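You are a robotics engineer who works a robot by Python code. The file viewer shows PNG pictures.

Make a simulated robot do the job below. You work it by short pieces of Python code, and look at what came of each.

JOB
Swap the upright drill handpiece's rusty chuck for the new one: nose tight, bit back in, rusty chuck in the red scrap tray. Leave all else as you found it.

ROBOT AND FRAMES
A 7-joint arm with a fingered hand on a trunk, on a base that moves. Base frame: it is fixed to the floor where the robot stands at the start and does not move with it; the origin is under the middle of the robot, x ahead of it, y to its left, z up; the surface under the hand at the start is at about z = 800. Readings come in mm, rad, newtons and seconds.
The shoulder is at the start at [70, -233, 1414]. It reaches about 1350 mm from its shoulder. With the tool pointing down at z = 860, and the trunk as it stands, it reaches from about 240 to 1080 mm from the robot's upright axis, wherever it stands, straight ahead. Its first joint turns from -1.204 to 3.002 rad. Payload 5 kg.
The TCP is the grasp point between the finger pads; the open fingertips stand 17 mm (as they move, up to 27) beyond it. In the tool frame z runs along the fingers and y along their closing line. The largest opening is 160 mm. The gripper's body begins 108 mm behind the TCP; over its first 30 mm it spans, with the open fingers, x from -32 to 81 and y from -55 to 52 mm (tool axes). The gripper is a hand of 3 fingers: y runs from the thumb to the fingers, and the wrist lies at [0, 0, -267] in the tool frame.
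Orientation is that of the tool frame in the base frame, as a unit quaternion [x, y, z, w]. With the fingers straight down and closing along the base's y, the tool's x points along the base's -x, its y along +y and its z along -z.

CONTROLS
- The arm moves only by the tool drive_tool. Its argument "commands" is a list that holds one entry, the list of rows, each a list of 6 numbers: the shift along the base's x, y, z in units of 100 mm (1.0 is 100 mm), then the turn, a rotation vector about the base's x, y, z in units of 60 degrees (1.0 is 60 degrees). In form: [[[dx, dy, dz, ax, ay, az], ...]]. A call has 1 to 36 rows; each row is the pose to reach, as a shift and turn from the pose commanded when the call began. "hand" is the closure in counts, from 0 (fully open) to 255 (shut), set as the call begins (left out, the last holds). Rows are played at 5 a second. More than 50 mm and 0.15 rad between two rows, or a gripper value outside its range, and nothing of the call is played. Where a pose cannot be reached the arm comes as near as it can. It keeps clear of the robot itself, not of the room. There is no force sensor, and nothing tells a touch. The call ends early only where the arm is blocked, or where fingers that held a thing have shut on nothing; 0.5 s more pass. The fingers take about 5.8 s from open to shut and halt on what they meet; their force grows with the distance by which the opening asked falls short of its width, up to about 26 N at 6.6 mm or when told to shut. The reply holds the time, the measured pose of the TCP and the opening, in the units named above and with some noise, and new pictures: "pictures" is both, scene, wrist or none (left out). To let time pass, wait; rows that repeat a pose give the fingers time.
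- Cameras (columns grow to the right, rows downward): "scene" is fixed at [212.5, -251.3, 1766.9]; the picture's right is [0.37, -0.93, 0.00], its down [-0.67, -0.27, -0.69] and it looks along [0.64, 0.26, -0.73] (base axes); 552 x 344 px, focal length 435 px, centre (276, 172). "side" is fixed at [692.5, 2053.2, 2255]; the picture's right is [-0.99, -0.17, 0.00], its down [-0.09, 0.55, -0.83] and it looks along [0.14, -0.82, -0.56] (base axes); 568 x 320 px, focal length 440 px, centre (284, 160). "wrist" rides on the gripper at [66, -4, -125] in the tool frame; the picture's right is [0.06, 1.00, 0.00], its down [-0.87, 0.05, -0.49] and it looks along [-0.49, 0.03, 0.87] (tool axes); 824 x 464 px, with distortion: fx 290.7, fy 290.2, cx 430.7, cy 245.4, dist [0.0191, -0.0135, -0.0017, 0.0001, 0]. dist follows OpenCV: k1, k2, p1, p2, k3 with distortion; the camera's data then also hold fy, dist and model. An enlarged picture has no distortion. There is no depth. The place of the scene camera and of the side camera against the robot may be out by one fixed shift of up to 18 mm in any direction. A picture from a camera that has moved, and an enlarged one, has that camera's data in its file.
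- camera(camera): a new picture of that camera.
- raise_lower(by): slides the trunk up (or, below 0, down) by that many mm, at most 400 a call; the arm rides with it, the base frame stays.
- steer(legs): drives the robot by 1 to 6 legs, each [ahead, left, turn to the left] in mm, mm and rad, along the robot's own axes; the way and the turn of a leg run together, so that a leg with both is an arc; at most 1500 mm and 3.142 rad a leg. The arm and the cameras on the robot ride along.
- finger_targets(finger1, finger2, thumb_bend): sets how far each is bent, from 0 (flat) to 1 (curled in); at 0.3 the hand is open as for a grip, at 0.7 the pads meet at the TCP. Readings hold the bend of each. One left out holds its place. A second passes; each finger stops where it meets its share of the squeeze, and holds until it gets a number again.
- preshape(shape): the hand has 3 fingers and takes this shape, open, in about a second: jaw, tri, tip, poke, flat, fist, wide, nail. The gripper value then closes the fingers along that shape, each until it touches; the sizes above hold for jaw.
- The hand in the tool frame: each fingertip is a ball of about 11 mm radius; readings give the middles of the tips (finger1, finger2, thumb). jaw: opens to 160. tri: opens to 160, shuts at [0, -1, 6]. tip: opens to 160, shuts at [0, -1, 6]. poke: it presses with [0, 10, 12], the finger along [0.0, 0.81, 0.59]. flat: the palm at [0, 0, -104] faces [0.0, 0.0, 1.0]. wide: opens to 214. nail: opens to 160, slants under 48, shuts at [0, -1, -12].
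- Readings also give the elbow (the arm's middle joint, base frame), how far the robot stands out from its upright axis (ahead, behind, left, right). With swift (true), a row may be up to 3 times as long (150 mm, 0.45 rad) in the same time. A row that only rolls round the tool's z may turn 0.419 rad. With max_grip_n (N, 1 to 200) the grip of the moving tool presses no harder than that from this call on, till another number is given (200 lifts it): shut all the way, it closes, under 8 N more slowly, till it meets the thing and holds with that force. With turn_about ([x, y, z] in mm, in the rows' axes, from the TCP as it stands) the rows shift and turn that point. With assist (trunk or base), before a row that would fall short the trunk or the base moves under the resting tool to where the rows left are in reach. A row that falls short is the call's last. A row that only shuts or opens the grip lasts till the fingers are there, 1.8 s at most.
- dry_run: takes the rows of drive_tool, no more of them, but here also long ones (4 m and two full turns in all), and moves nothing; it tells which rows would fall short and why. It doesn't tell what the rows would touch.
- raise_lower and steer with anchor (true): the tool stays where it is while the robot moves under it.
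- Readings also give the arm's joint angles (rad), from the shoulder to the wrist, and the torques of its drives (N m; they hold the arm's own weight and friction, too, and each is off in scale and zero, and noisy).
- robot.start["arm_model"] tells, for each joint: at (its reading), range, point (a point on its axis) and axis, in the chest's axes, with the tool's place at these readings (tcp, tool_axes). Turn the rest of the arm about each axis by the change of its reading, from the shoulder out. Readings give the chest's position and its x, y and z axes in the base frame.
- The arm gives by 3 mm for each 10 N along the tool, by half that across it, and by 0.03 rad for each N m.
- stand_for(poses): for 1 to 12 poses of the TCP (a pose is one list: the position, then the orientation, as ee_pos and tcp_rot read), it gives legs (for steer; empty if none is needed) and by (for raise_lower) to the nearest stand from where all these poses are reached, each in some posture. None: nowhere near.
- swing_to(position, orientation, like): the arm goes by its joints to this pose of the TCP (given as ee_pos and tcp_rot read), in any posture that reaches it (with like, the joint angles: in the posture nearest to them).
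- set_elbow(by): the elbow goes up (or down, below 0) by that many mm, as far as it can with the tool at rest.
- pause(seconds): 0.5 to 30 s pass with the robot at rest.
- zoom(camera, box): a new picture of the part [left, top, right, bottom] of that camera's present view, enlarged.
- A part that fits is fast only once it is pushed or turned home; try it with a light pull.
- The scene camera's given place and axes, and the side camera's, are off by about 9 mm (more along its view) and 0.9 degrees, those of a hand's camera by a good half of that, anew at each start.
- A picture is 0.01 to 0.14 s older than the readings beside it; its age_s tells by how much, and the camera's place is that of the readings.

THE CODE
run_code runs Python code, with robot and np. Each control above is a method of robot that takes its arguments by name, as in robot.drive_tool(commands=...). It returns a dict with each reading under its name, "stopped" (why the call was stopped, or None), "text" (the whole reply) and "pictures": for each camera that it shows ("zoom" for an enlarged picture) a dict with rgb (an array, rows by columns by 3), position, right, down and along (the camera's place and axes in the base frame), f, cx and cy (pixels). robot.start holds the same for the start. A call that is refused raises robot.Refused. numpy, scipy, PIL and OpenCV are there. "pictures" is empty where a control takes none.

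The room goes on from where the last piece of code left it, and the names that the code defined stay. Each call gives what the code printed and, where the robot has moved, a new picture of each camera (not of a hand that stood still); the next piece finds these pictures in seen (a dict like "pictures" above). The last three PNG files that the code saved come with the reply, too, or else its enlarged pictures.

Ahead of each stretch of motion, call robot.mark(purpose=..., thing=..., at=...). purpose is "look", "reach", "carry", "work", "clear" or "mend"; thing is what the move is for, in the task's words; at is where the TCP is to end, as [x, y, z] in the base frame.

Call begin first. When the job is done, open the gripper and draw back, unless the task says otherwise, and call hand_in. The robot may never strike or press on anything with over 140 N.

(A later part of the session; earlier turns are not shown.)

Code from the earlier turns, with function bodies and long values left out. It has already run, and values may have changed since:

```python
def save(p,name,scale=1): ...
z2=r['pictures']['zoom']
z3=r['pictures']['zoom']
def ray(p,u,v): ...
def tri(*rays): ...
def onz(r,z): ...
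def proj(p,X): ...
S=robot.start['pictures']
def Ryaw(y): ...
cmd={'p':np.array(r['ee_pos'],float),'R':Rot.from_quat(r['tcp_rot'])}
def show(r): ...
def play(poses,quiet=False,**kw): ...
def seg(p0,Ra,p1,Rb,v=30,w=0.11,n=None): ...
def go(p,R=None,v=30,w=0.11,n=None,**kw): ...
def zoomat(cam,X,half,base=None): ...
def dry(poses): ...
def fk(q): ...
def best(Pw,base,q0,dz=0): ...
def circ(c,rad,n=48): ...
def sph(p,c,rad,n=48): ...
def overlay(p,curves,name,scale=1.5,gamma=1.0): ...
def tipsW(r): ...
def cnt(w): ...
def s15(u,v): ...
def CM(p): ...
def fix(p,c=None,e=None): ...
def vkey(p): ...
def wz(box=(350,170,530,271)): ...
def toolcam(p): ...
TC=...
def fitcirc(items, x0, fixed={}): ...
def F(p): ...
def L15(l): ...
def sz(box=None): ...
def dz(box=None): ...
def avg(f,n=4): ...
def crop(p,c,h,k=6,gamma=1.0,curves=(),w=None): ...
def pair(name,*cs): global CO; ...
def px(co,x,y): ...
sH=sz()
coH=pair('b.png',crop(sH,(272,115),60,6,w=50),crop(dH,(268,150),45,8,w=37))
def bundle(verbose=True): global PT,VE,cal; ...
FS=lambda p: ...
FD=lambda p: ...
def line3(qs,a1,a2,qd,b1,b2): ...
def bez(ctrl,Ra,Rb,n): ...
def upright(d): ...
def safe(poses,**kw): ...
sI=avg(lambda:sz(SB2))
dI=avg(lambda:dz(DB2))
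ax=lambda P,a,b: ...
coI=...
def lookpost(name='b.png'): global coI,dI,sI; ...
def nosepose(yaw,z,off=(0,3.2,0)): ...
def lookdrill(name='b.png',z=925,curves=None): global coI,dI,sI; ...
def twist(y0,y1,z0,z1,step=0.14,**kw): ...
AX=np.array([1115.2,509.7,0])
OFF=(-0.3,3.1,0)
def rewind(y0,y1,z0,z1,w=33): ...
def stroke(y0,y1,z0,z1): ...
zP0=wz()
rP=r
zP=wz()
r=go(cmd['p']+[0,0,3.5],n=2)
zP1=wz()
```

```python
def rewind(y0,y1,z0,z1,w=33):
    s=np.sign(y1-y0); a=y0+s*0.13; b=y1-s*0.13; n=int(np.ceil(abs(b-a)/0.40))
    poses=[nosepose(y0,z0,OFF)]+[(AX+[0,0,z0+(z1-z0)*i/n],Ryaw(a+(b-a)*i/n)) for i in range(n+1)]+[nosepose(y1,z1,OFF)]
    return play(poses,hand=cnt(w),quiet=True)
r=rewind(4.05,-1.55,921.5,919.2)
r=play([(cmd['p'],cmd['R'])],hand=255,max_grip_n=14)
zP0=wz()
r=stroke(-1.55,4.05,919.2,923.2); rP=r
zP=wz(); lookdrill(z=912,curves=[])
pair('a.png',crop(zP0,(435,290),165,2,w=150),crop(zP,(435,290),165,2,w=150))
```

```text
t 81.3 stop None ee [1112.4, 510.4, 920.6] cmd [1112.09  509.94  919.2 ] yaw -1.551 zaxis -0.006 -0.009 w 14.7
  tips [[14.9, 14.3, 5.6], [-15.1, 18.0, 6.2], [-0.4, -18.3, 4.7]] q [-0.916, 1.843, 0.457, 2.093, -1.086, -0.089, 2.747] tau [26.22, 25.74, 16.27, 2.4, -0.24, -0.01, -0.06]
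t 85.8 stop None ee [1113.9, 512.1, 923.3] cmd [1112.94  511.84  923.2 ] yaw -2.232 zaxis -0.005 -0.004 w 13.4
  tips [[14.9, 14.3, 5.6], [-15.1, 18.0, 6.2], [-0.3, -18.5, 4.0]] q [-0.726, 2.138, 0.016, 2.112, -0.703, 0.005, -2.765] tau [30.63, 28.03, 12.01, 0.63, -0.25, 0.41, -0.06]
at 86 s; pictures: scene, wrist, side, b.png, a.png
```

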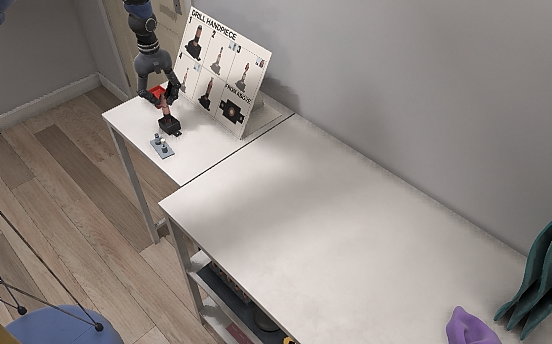

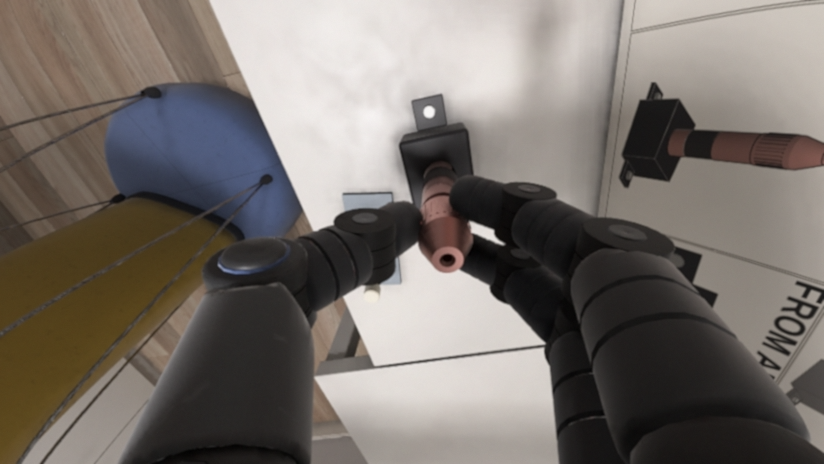

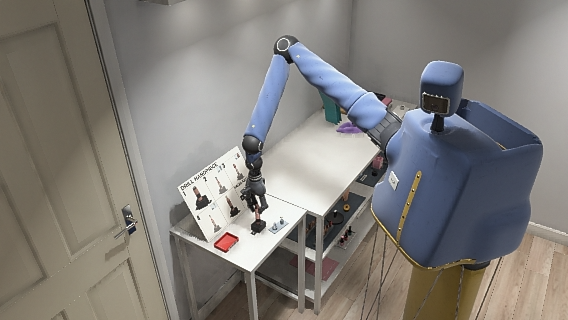

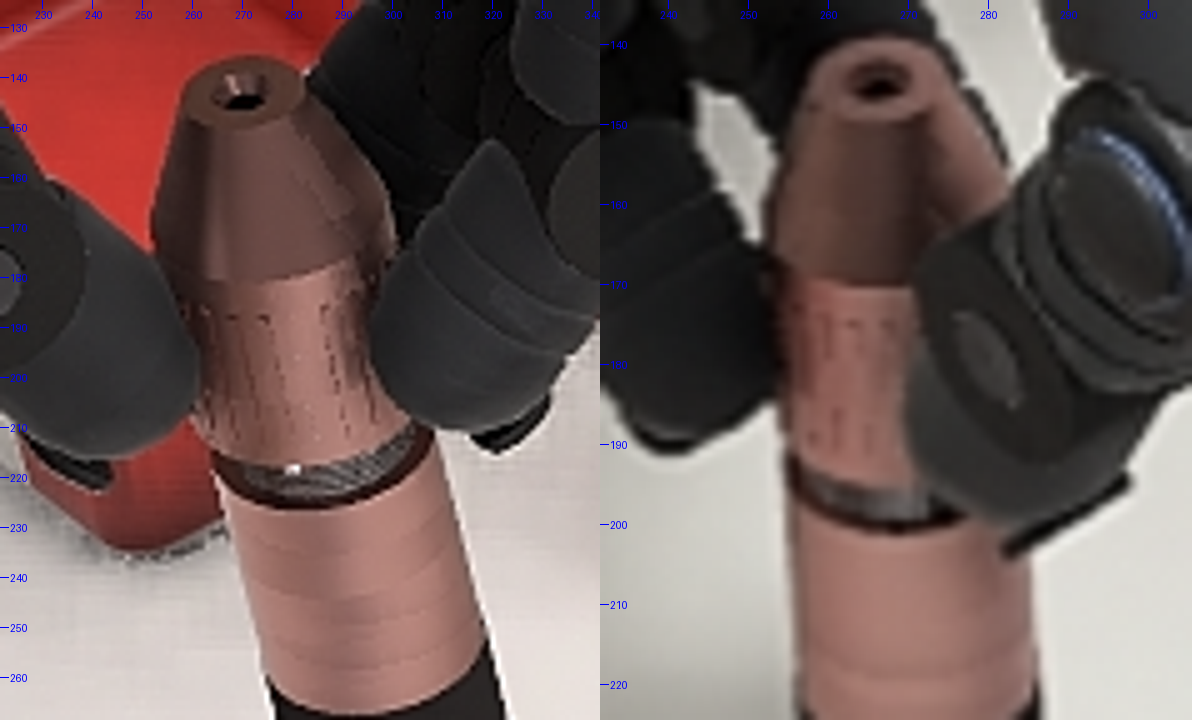

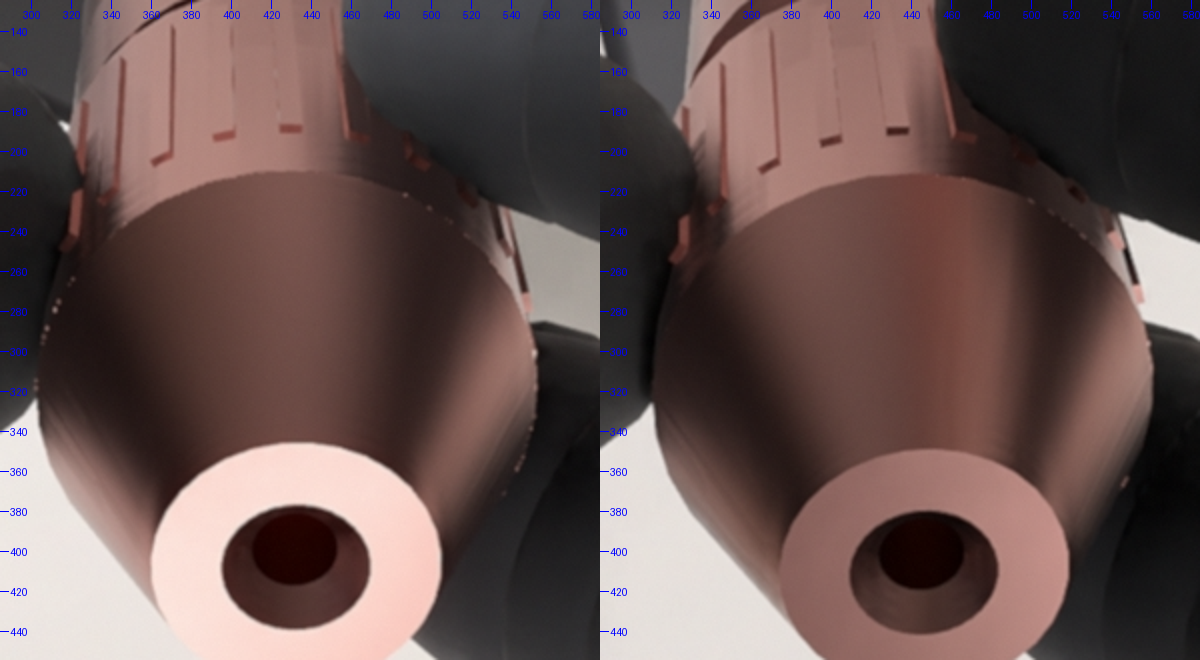

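```python
print('seam',fitcirc([(FS(sI),[px(coI,*a) for a in [(222,487),(260,505),(310,510),(370,498),(415,470)]]),(FD(dI),[px(coI,*a) for a in [(800,502),(840,527),(890,534),(930,528)]])],[1115.2,510,901,12.5],{0:1115.15,1:510.0}))
print('nose top',tri(ray(FS(sI),*px(coI,243,92)),ray(FD(dI),*px(coI,877,79))))
o,d=ray(FS(sH),*px(coH,328,197)); print('nail',o+d*(1113.5-10-o[0])/d[0]-np.array([1113.5,503.3,1007.7]))
PN=np.array([1080,365,835.])
robot.mark(purpose='carry',thing='nose',at=[1080,365,822])
p0=cmd['p'].copy(); up=p0+[0,0,42]
poses=[(p0+[0,0,h],cmd['R']) for h in (4,11,20,30,42)]+bez([up,up+[0,0,30],[1085,375,1000],PN+[0,0,90],PN],cmd['R'],cmd['R'],12)
r=safe(poses); rQ=r
zQ=wz((350,180,530,281)); save(zQ,'a.png',1.5)
lookdrill('c.png',z=915,curves=[]); sQ,dQ,coQ=sI,dI,coI
def lookat(P,name='b.png',curves=()):
    global sI,dI,coI
    sI=avg(lambda:zoomat('scene',P,28.5,FS(S['scene'])),2); dI=avg(lambda:zoomat('side',P,26.5,FD(S['side'])),2)
    coI=pair(name,crop(FS(sI),proj(FS(sI),P),72,5,w=60,curves=curves),crop(FD(dI),proj(FD(dI),P),45,8,w=37,curves=curves))
lookat(PN-[0,0,5])
```

```text
seam (array([1115.15,  510.  ,  901.16,   12.41]), 0.14880376798952522)
nose top (array([1115.36,  509.33,  947.42]), [0.015445035101978847, 0.01544503510172392])
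nail [-10.   -16.6  -11.12]
t 89.6 stop None ee [1080.6, 365.6, 834.5] cmd [1080.  365.  835.] yaw -2.238 zaxis -0.007 -0.003 w 12.9
  tips [[14.7, 14.1, 6.0], [-15.5, 17.8, 7.1], [-0.4, -19.2, 4.9]] q [-0.691, 2.059, -0.344, 2.032, -0.45, -0.047, -2.998] tau [24.75, 34.63, 8.49, 1.17, 0.0, 0.04, -0.09]
at 90 s; pictures: scene, wrist, side, a.png, c.png, b.png
```

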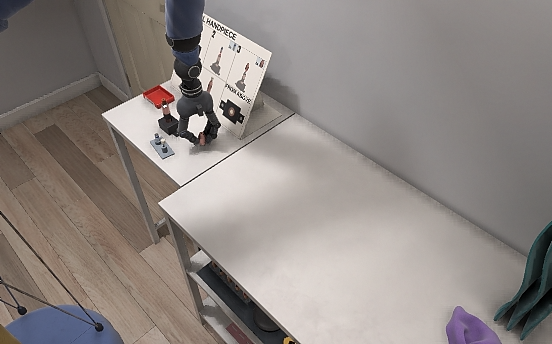

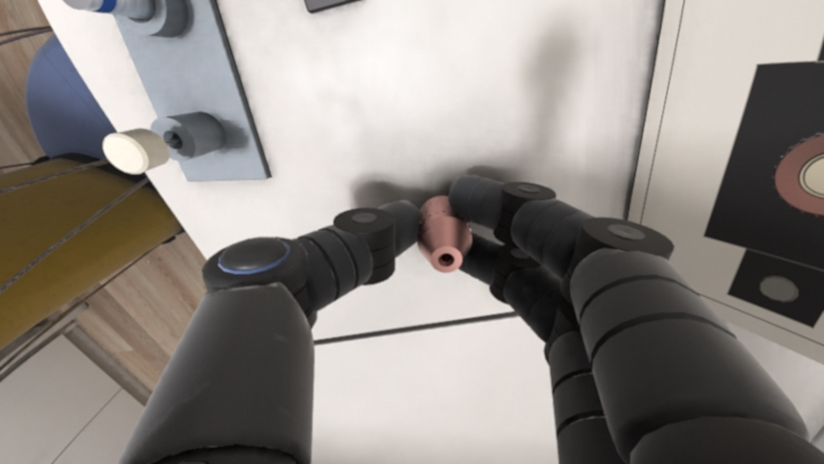

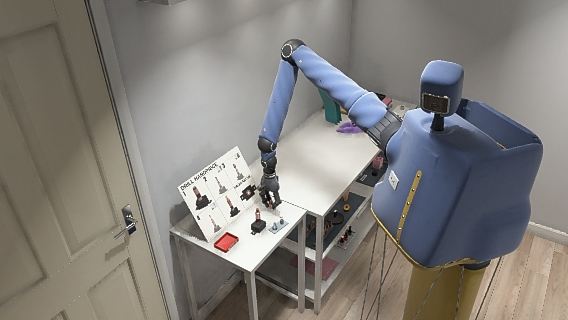

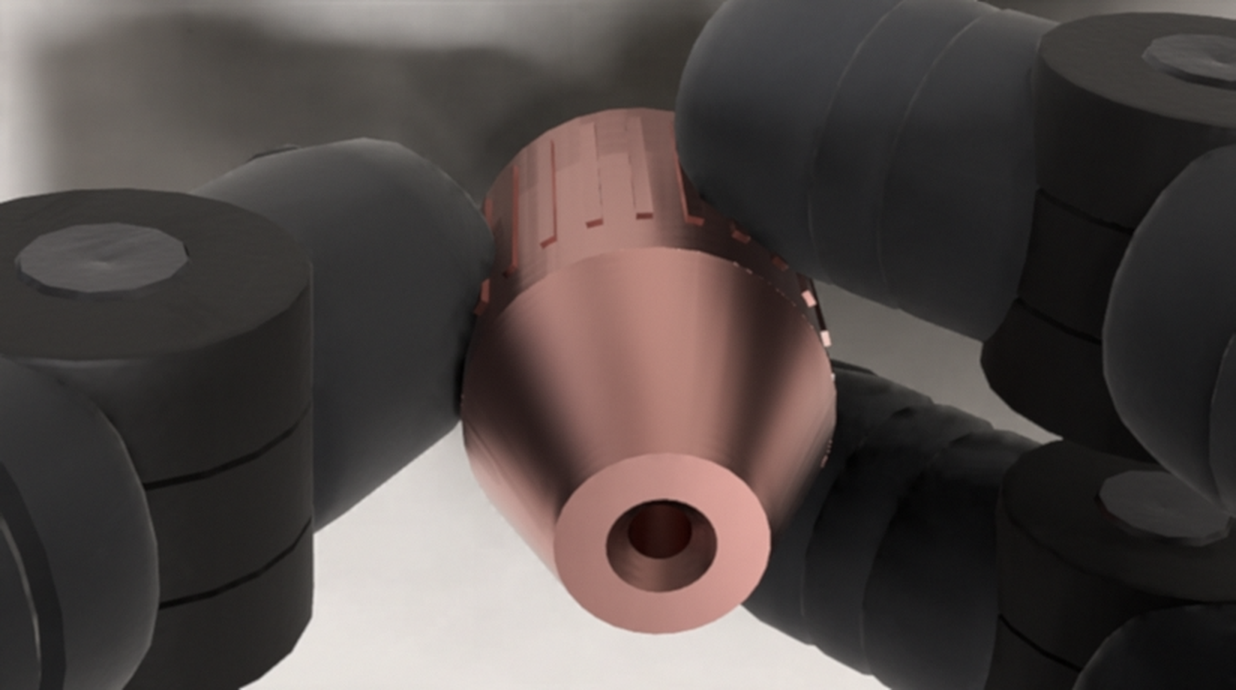

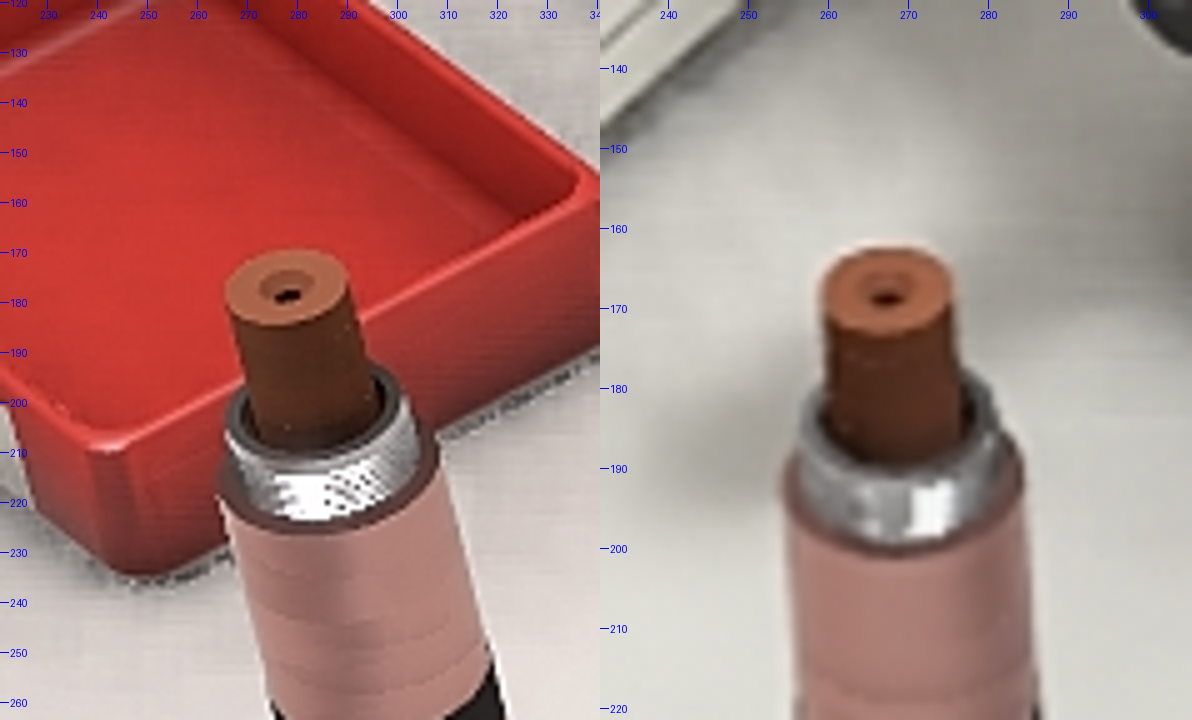

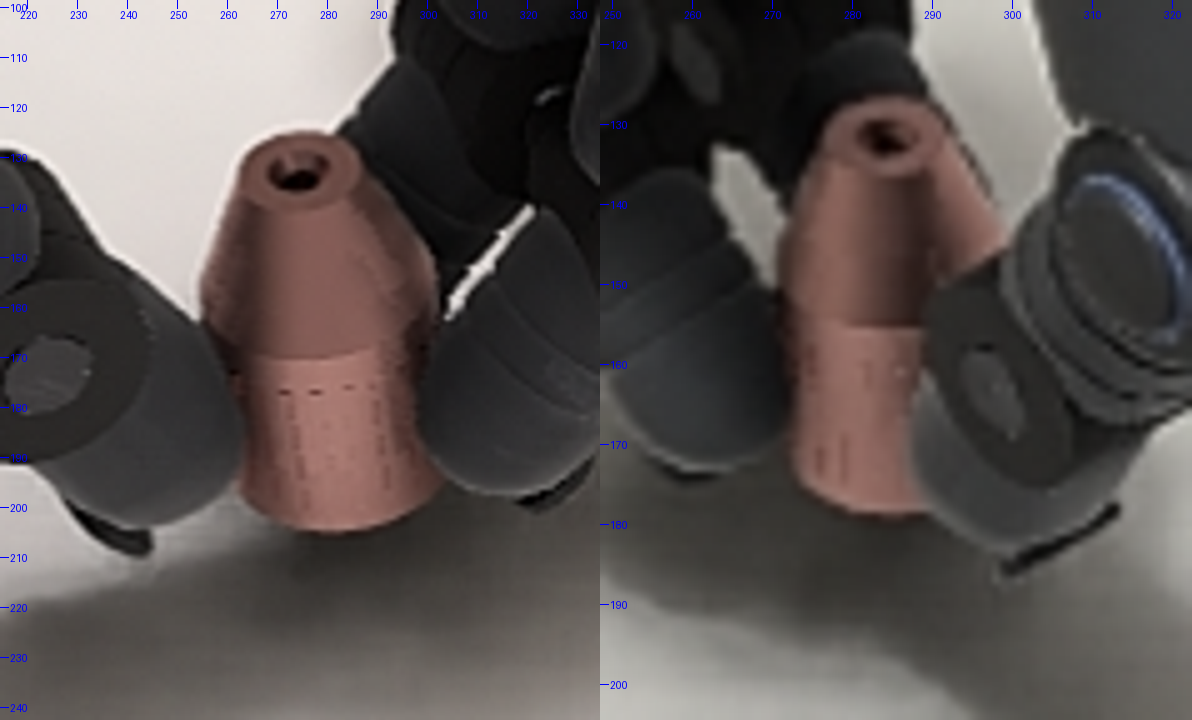

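```python
RC=tri(ray(FS(sQ),*px(coQ,287,287)),ray(FD(dQ),*px(coQ,886,290))); print('rusty top',RC)
print('rim',fitcirc([(FS(sQ),[px(coQ,*a) for a in [(225,425),(245,452),(290,459),(350,446),(395,415),(403,395),(385,368)]]),(FD(dQ),[px(coQ,*a) for a in [(800,420),(830,462),(895,477),(960,458),(992,410)]])],[1115.2,510,910,10]))
print('nose top',tri(ray(FS(sI),*px(coI,299,171)),ray(FD(dI),*px(coI,882,135))))
r=go([1080,365,818.5],n=3); rR=r
lookat(PN-[0,0,15],'c.png')
```

```text
rusty top (array([1115.68,  510.  ,  924.55]), [0.07554430095077418, 0.07554430095067642])
rim (array([1115.34,  510.21,  909.04,    9.48]), 0.22508223712944272)
nose top (array([1081.27,  361.68,  857.75]), [0.433868075182759, 0.4338680751829591])
t 90.5 stop None ee [1081.4, 365.5, 818.9] cmd [1080.   365.   818.5] yaw -2.235 zaxis -0.002 -0.001 w 12.9
  tips [[15.2, 14.8, 5.2], [-15.5, 17.8, 7.1], [-0.4, -19.2, 4.9]] q [-0.744, 2.053, -0.316, 2.016, -0.426, -0.063, -3.0] tau [25.54, 33.05, 8.33, 1.62, -0.01, 0.2, -0.01]
at 91 s; pictures: scene, wrist, side, c.png
```

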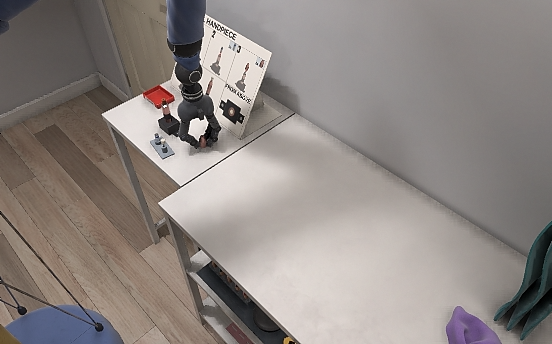

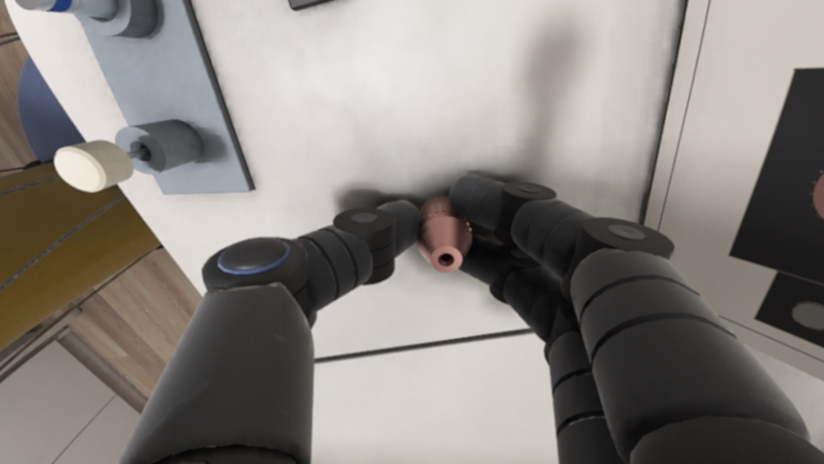

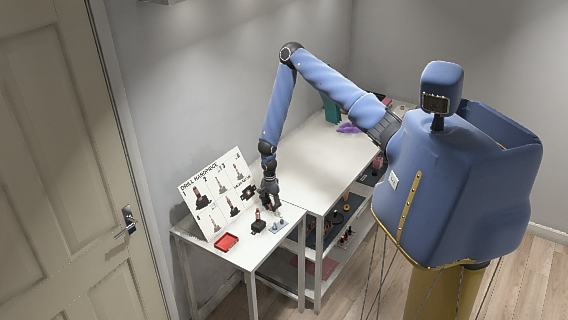

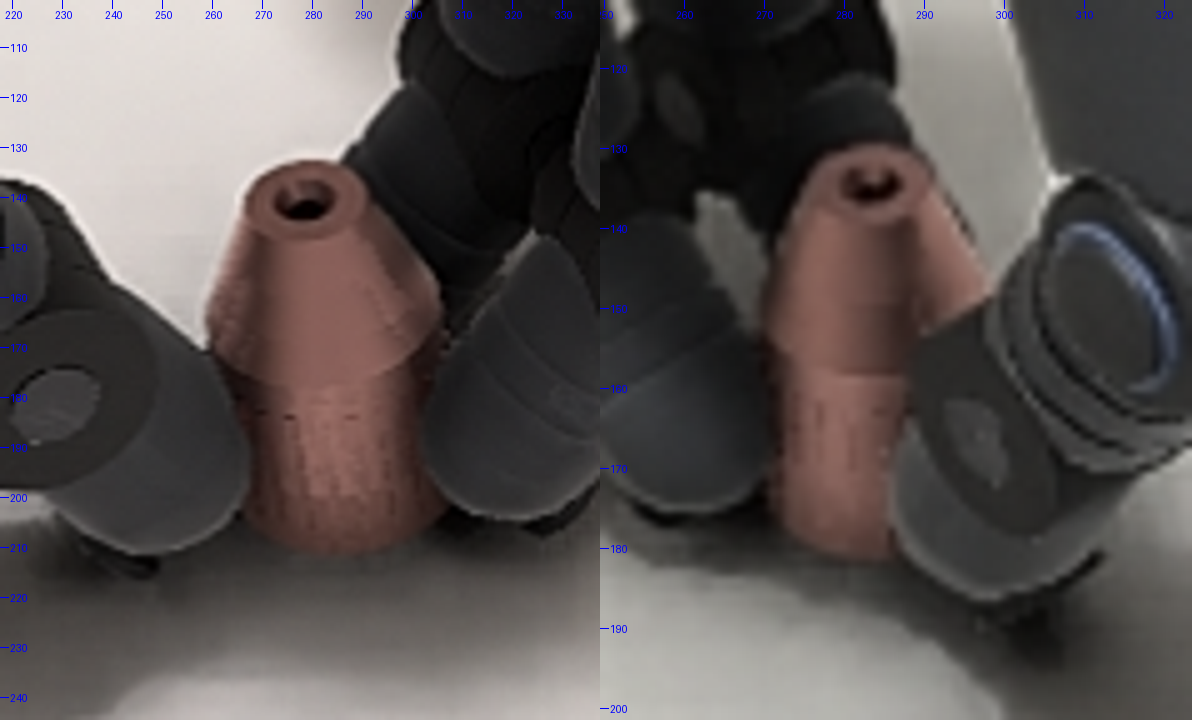

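```python
robot.mark(purpose='clear',thing='nose',at=[1080,365,875])
r=play([(cmd['p'],cmd['R'])],hand=cnt(32)); rS=r
zS=wz(); lookat(PN-[0,0,15],'c.png'); sS,dS,coS2=sI,dI,coI
AX=np.array([1115.2,509.8,0])
p1,Rn=nosepose(3.9,925.3,(0,4.7,0)); p1=p1+[-0.4,-0.1,0]
robot.mark(purpose='reach',thing='rusty chuck',at=[float(x) for x in p1])
p0=cmd['p'].copy(); up=p0+[0,0,50]
poses=[(p0+[0,0,h],cmd['R']) for h in (8,26,50)]+bez([up,up+[0,0,90],p1+[-5,-30,70],p1+[0,0,28]],cmd['R'],Rn,10)+[(p1+[0,0,h],Rn) for h in (19,10,3,0)]
r=safe(poses); rT=r
zT=wz(); save(zT,'a.png',1.5); lookdrill(z=915,curves=[])
```

```text
t 91.7 stop None ee [1080.9, 365.8, 819.2] cmd [1080.   365.   818.5] yaw -2.235 zaxis -0.002 -0.001 w 31.0
  tips [[15.0, 25.6, 5.2], [-14.6, 26.8, 7.0], [0.3, -29.0, 5.2]] q [-0.742, 2.053, -0.318, 2.016, -0.426, -0.065, -3.0] tau [24.28, 32.61, 8.22, 0.97, -0.03, 0.12, -0.08]
t 95.6 stop None ee [1110.4, 513.4, 926.8] cmd [1111.57  513.11  925.3 ] yaw -2.384 zaxis -0.001 -0.003 w 31.8
  tips [[15.0, 25.6, 5.2], [-15.0, 27.3, 6.5], [0.3, -29.0, 5.2]] q [-0.73, 2.278, -0.103, 2.126, -0.524, 0.026, -2.562] tau [32.41, 27.04, 9.36, -0.44, -0.12, 0.22, 0.0]
at 96 s; pictures: scene, wrist, side, c.png, a.png, b.png
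```

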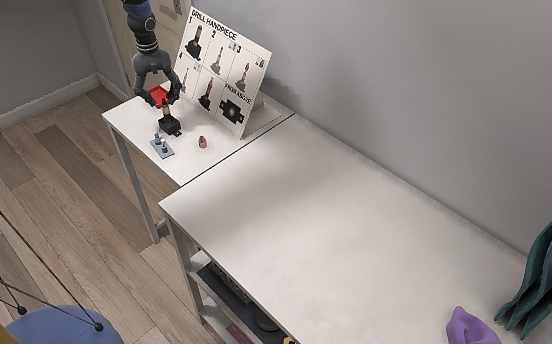

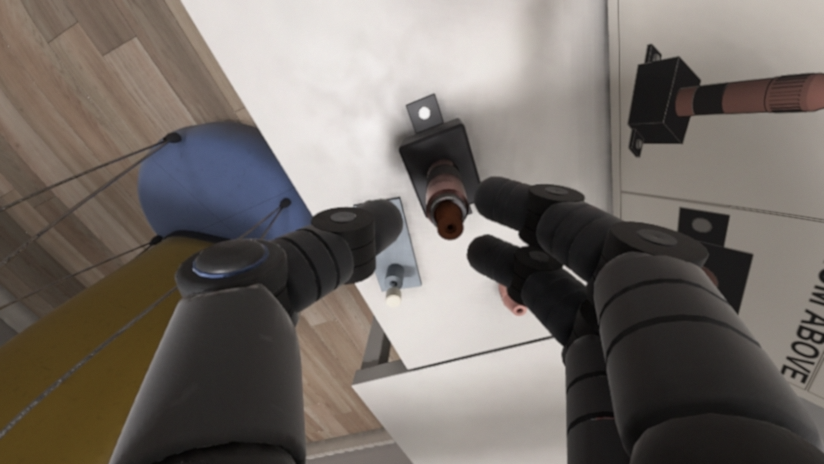

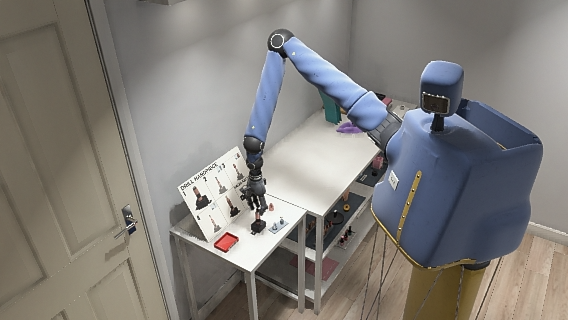

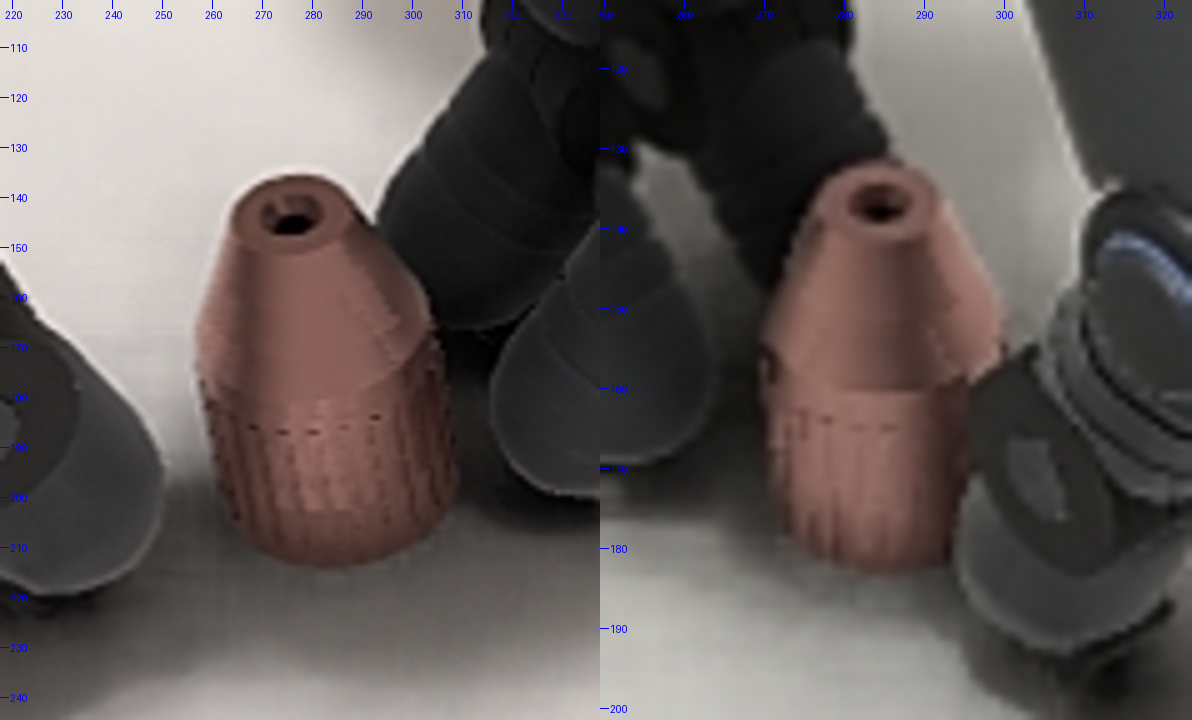

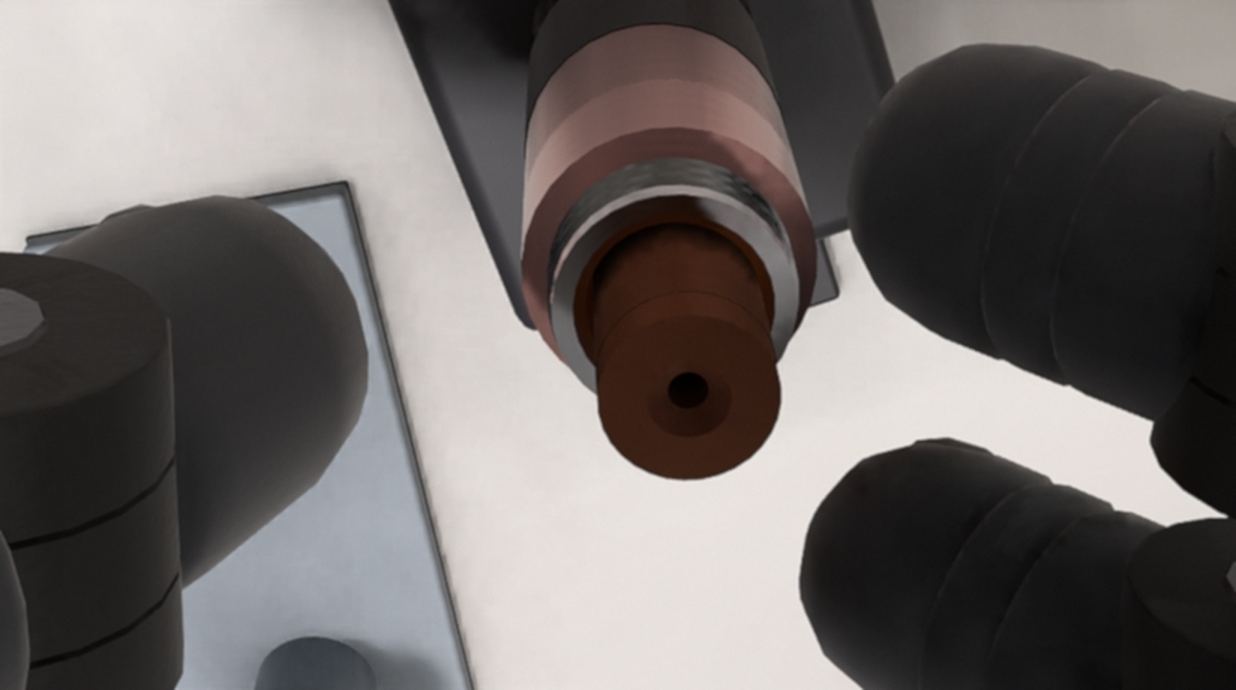

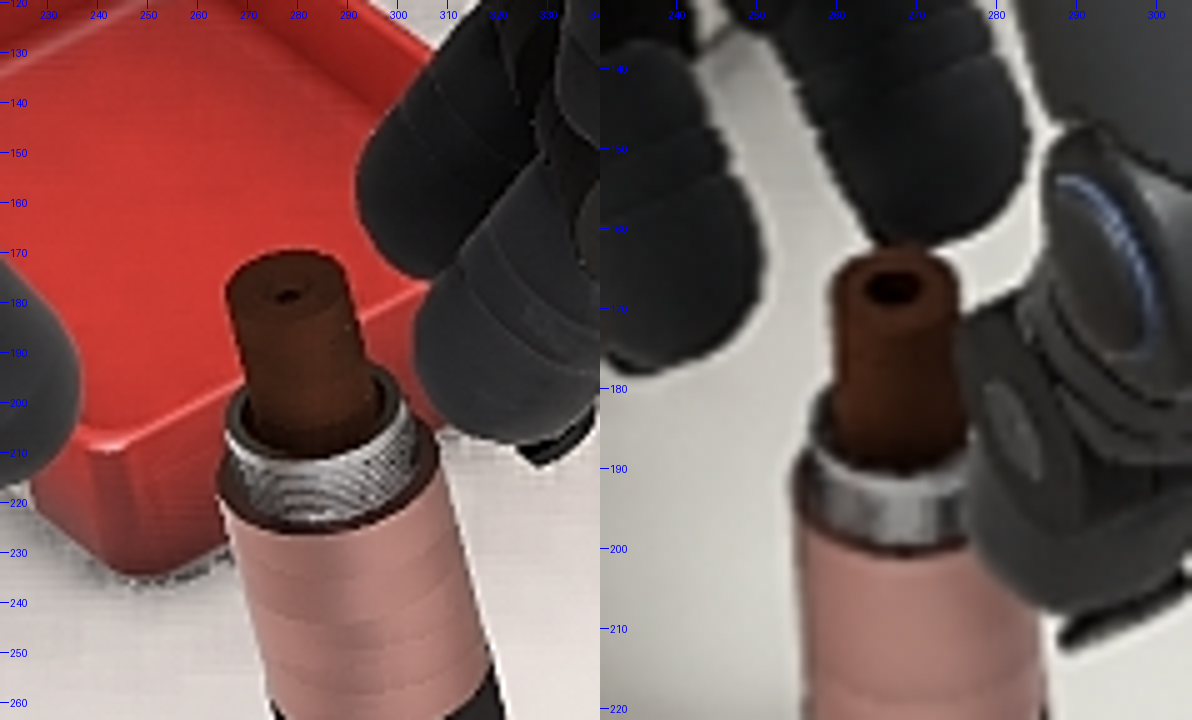

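```python
def camtcp(p):
    Rt=CM(p)@TC[1].T; return p['position']-Rt@TC[0]
print(camtcp(zT))
ring=L15([(598,397),(612,352),(650,322),(690,315),(735,326),(768,355),(781,397),(768,440),(735,468),(690,479),(645,469),(612,440)])
print(fitcirc([(toolcam(zT),ring)],[0,5,1.5,6.5],{2:1.5}),fitcirc([(toolcam(zT),ring)],[0,5,1.5,6.5],{3:6.5}))
print('body',fitcirc([(toolcam(zT),L15([(522,268),(545,190),(600,143),(670,127),(740,143),(795,190),(817,268),(800,328),(540,332)]))],[0,5,25,12.4],{2:24.9}))
c=fitcirc([(toolcam(zT),ring)],[0,5,1.5,6.5],{2:1.5})[0]
dlt=cmd['R'].apply([c[0]+0.5,c[1]-4.7,1.0]); print(dlt)
r=play([(cmd['p']+dlt,cmd['R'])]*2,hand=255,max_grip_n=3.5); rU=r
zU=wz(); save(zU,'a.png',1.5); lookdrill(z=915,curves=[])
```

```text
[1111.49  514.89  927.3 ]
(array([0.31, 6.28, 1.5 , 6.45]), 0.09365982450234028) (array([-0.16,  6.38,  2.45,  6.5 ]), 0.09438196862253845)
body (array([ 0.28,  5.98, 24.9 , 11.91]), 0.08830699242121552)
[ 1.68 -0.59 -1.  ]
t 96.4 stop None ee [1113.5, 512.1, 925.1] cmd [1113.25  512.52  924.3 ] yaw -2.384 zaxis -0.001 -0.003 w 9.4
  tips [[15.8, 17.4, 5.4], [-15.2, 17.5, 7.5], [0.5, -15.9, 5.1]] q [-0.733, 2.276, -0.103, 2.121, -0.522, 0.028, -2.566] tau [32.95, 26.68, 9.17, -0.51, -0.06, 0.12, -0.07]
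at 96 s; pictures: scene, wrist, side, a.png, b.png
```

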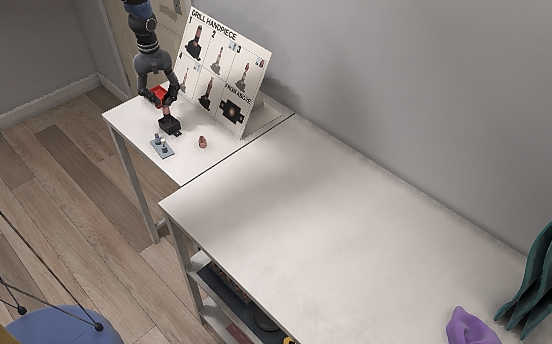

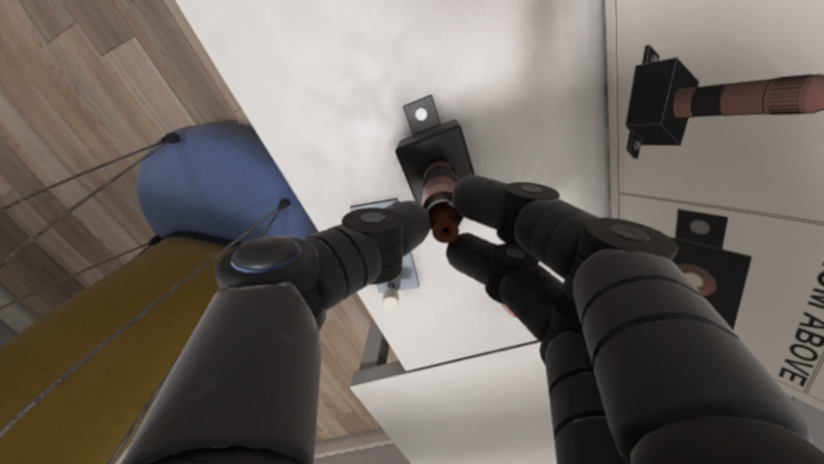

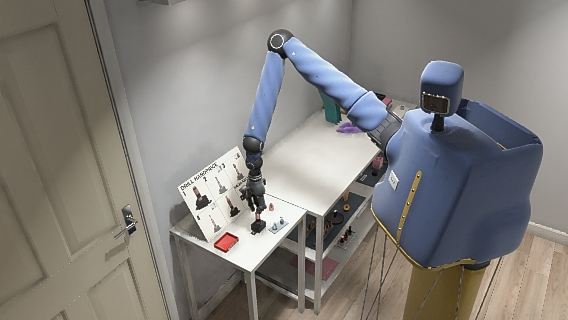

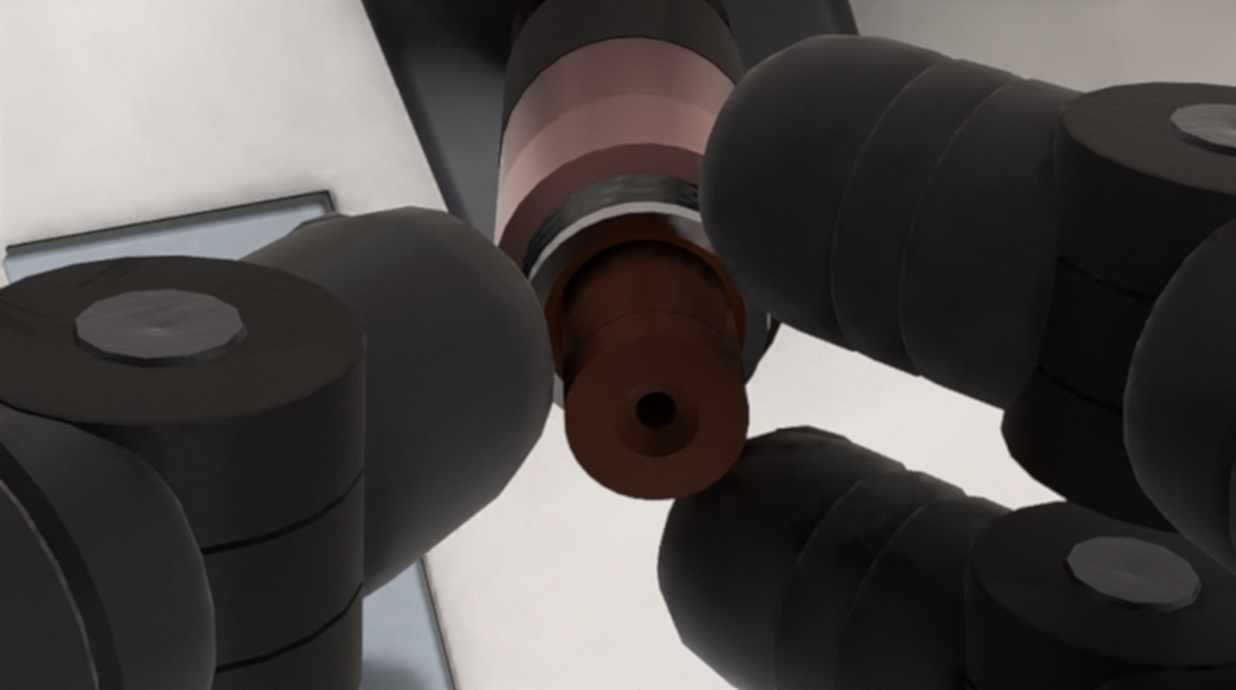

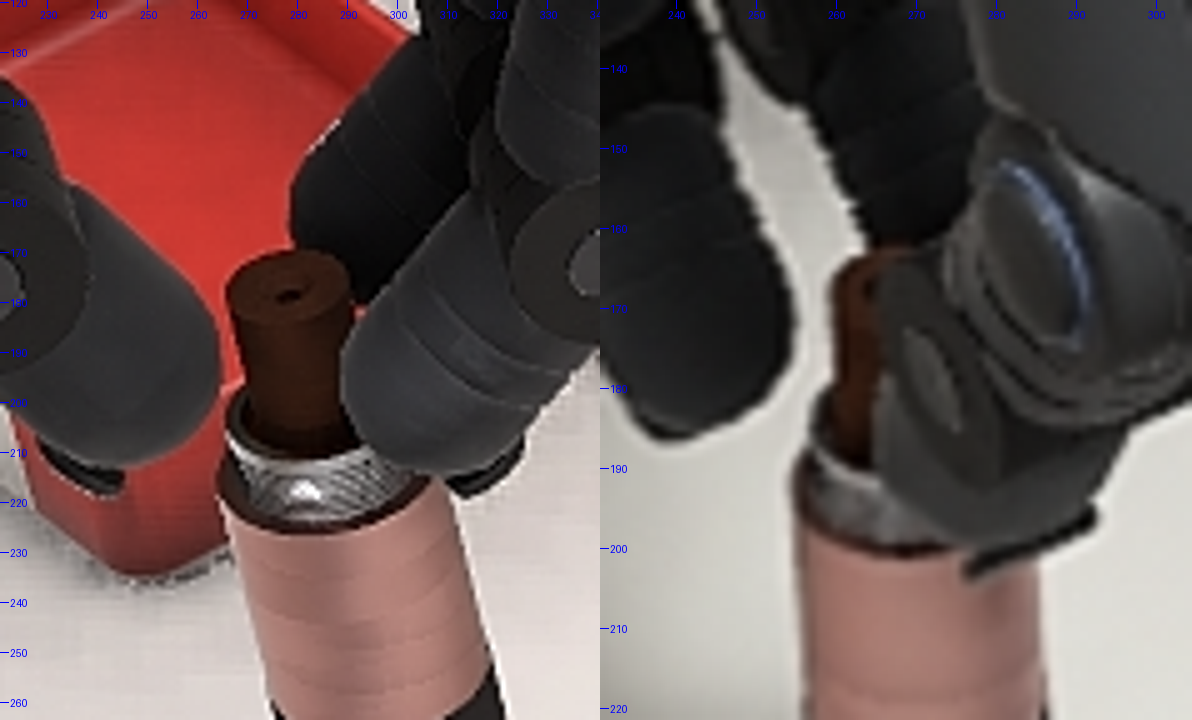

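```python
import time; time.sleep(1.0)
zU=wz(); save(zU,'a.png',1.5); lookdrill(z=915,curves=[])
TR=[tri(ray(FS(z2),*a),ray(FD(z3),*b))[0] for a,b in [((185,54),(163,273)),((251,20),(107,247)),((313,64),(167,191)),((247,102),(221,214))]]; print(np.array(TR),np.mean(TR,0))
```

```text
[[1225.44  692.41  822.61]
 [1291.83  665.38  822.54]
 [1254.93  576.59  822.21]
 [1188.97  602.51  821.6 ]] [1240.29  634.22  822.24]
at 96 s; pictures: a.png, b.png
```

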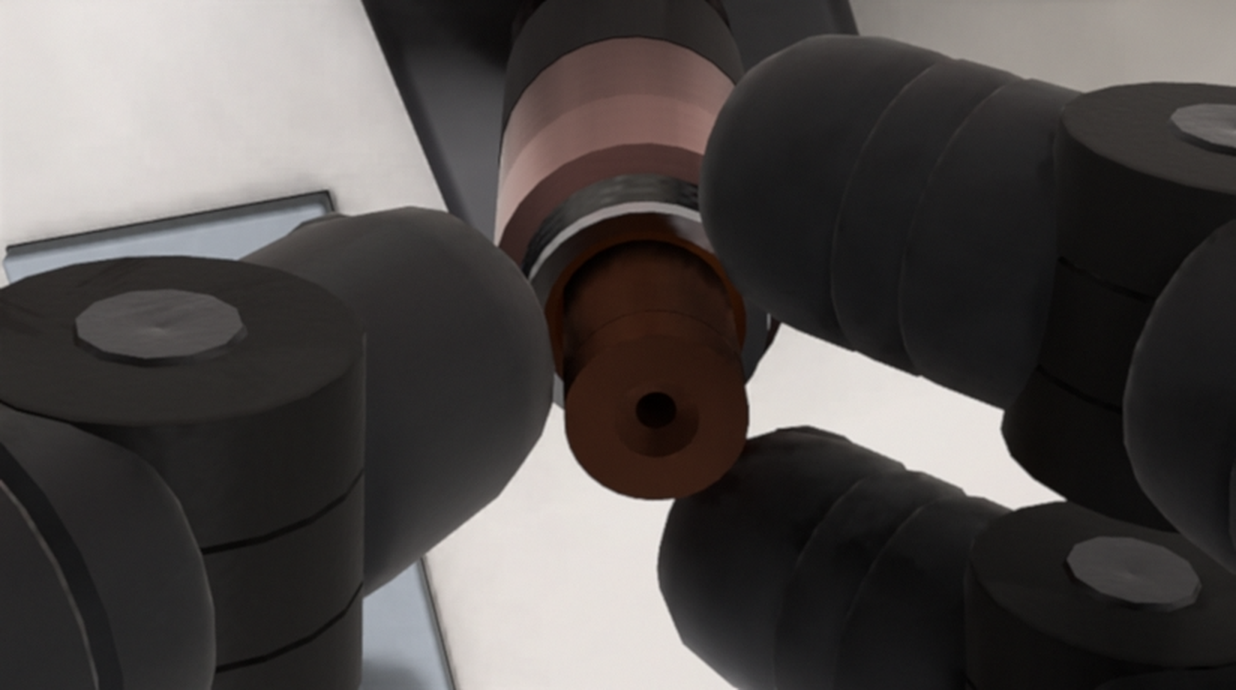

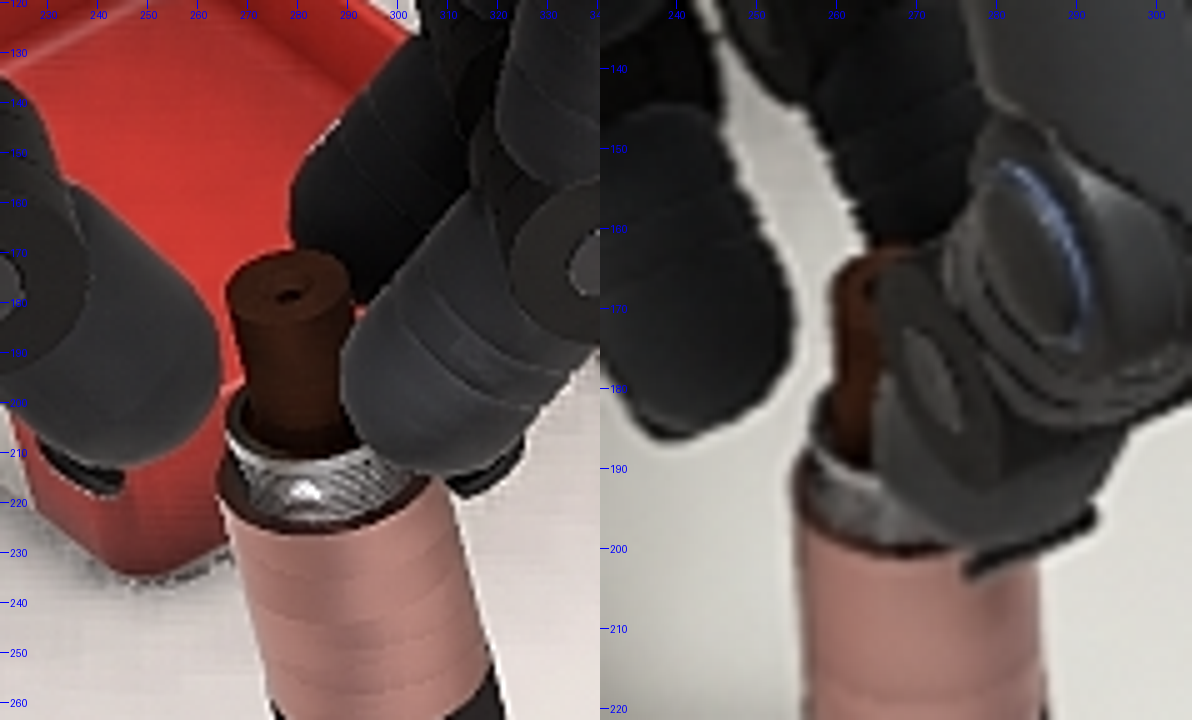

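```python
r=play([(cmd['p'],cmd['R'])]*3,hand=255,max_grip_n=3.5); rU=r
zU=wz(); save(zU,'a.png',1.5); lookdrill(z=915,curves=[])
```

```text
t 97.4 stop None ee [1112.5, 511.8, 925.3] cmd [1113.25  512.52  924.3 ] yaw -2.384 zaxis -0.003 -0.003 w 0.2
  tips [[15.0, 9.5, 5.8], [-14.9, 11.8, 7.8], [-0.2, -11.2, 5.3]] q [-0.733, 2.276, -0.103, 2.121, -0.522, 0.028, -2.566] tau [33.42, 26.93, 9.48, -2.73, -0.03, -0.48, -0.1]
at 97 s; pictures: scene, wrist, side, a.png, b.png
```

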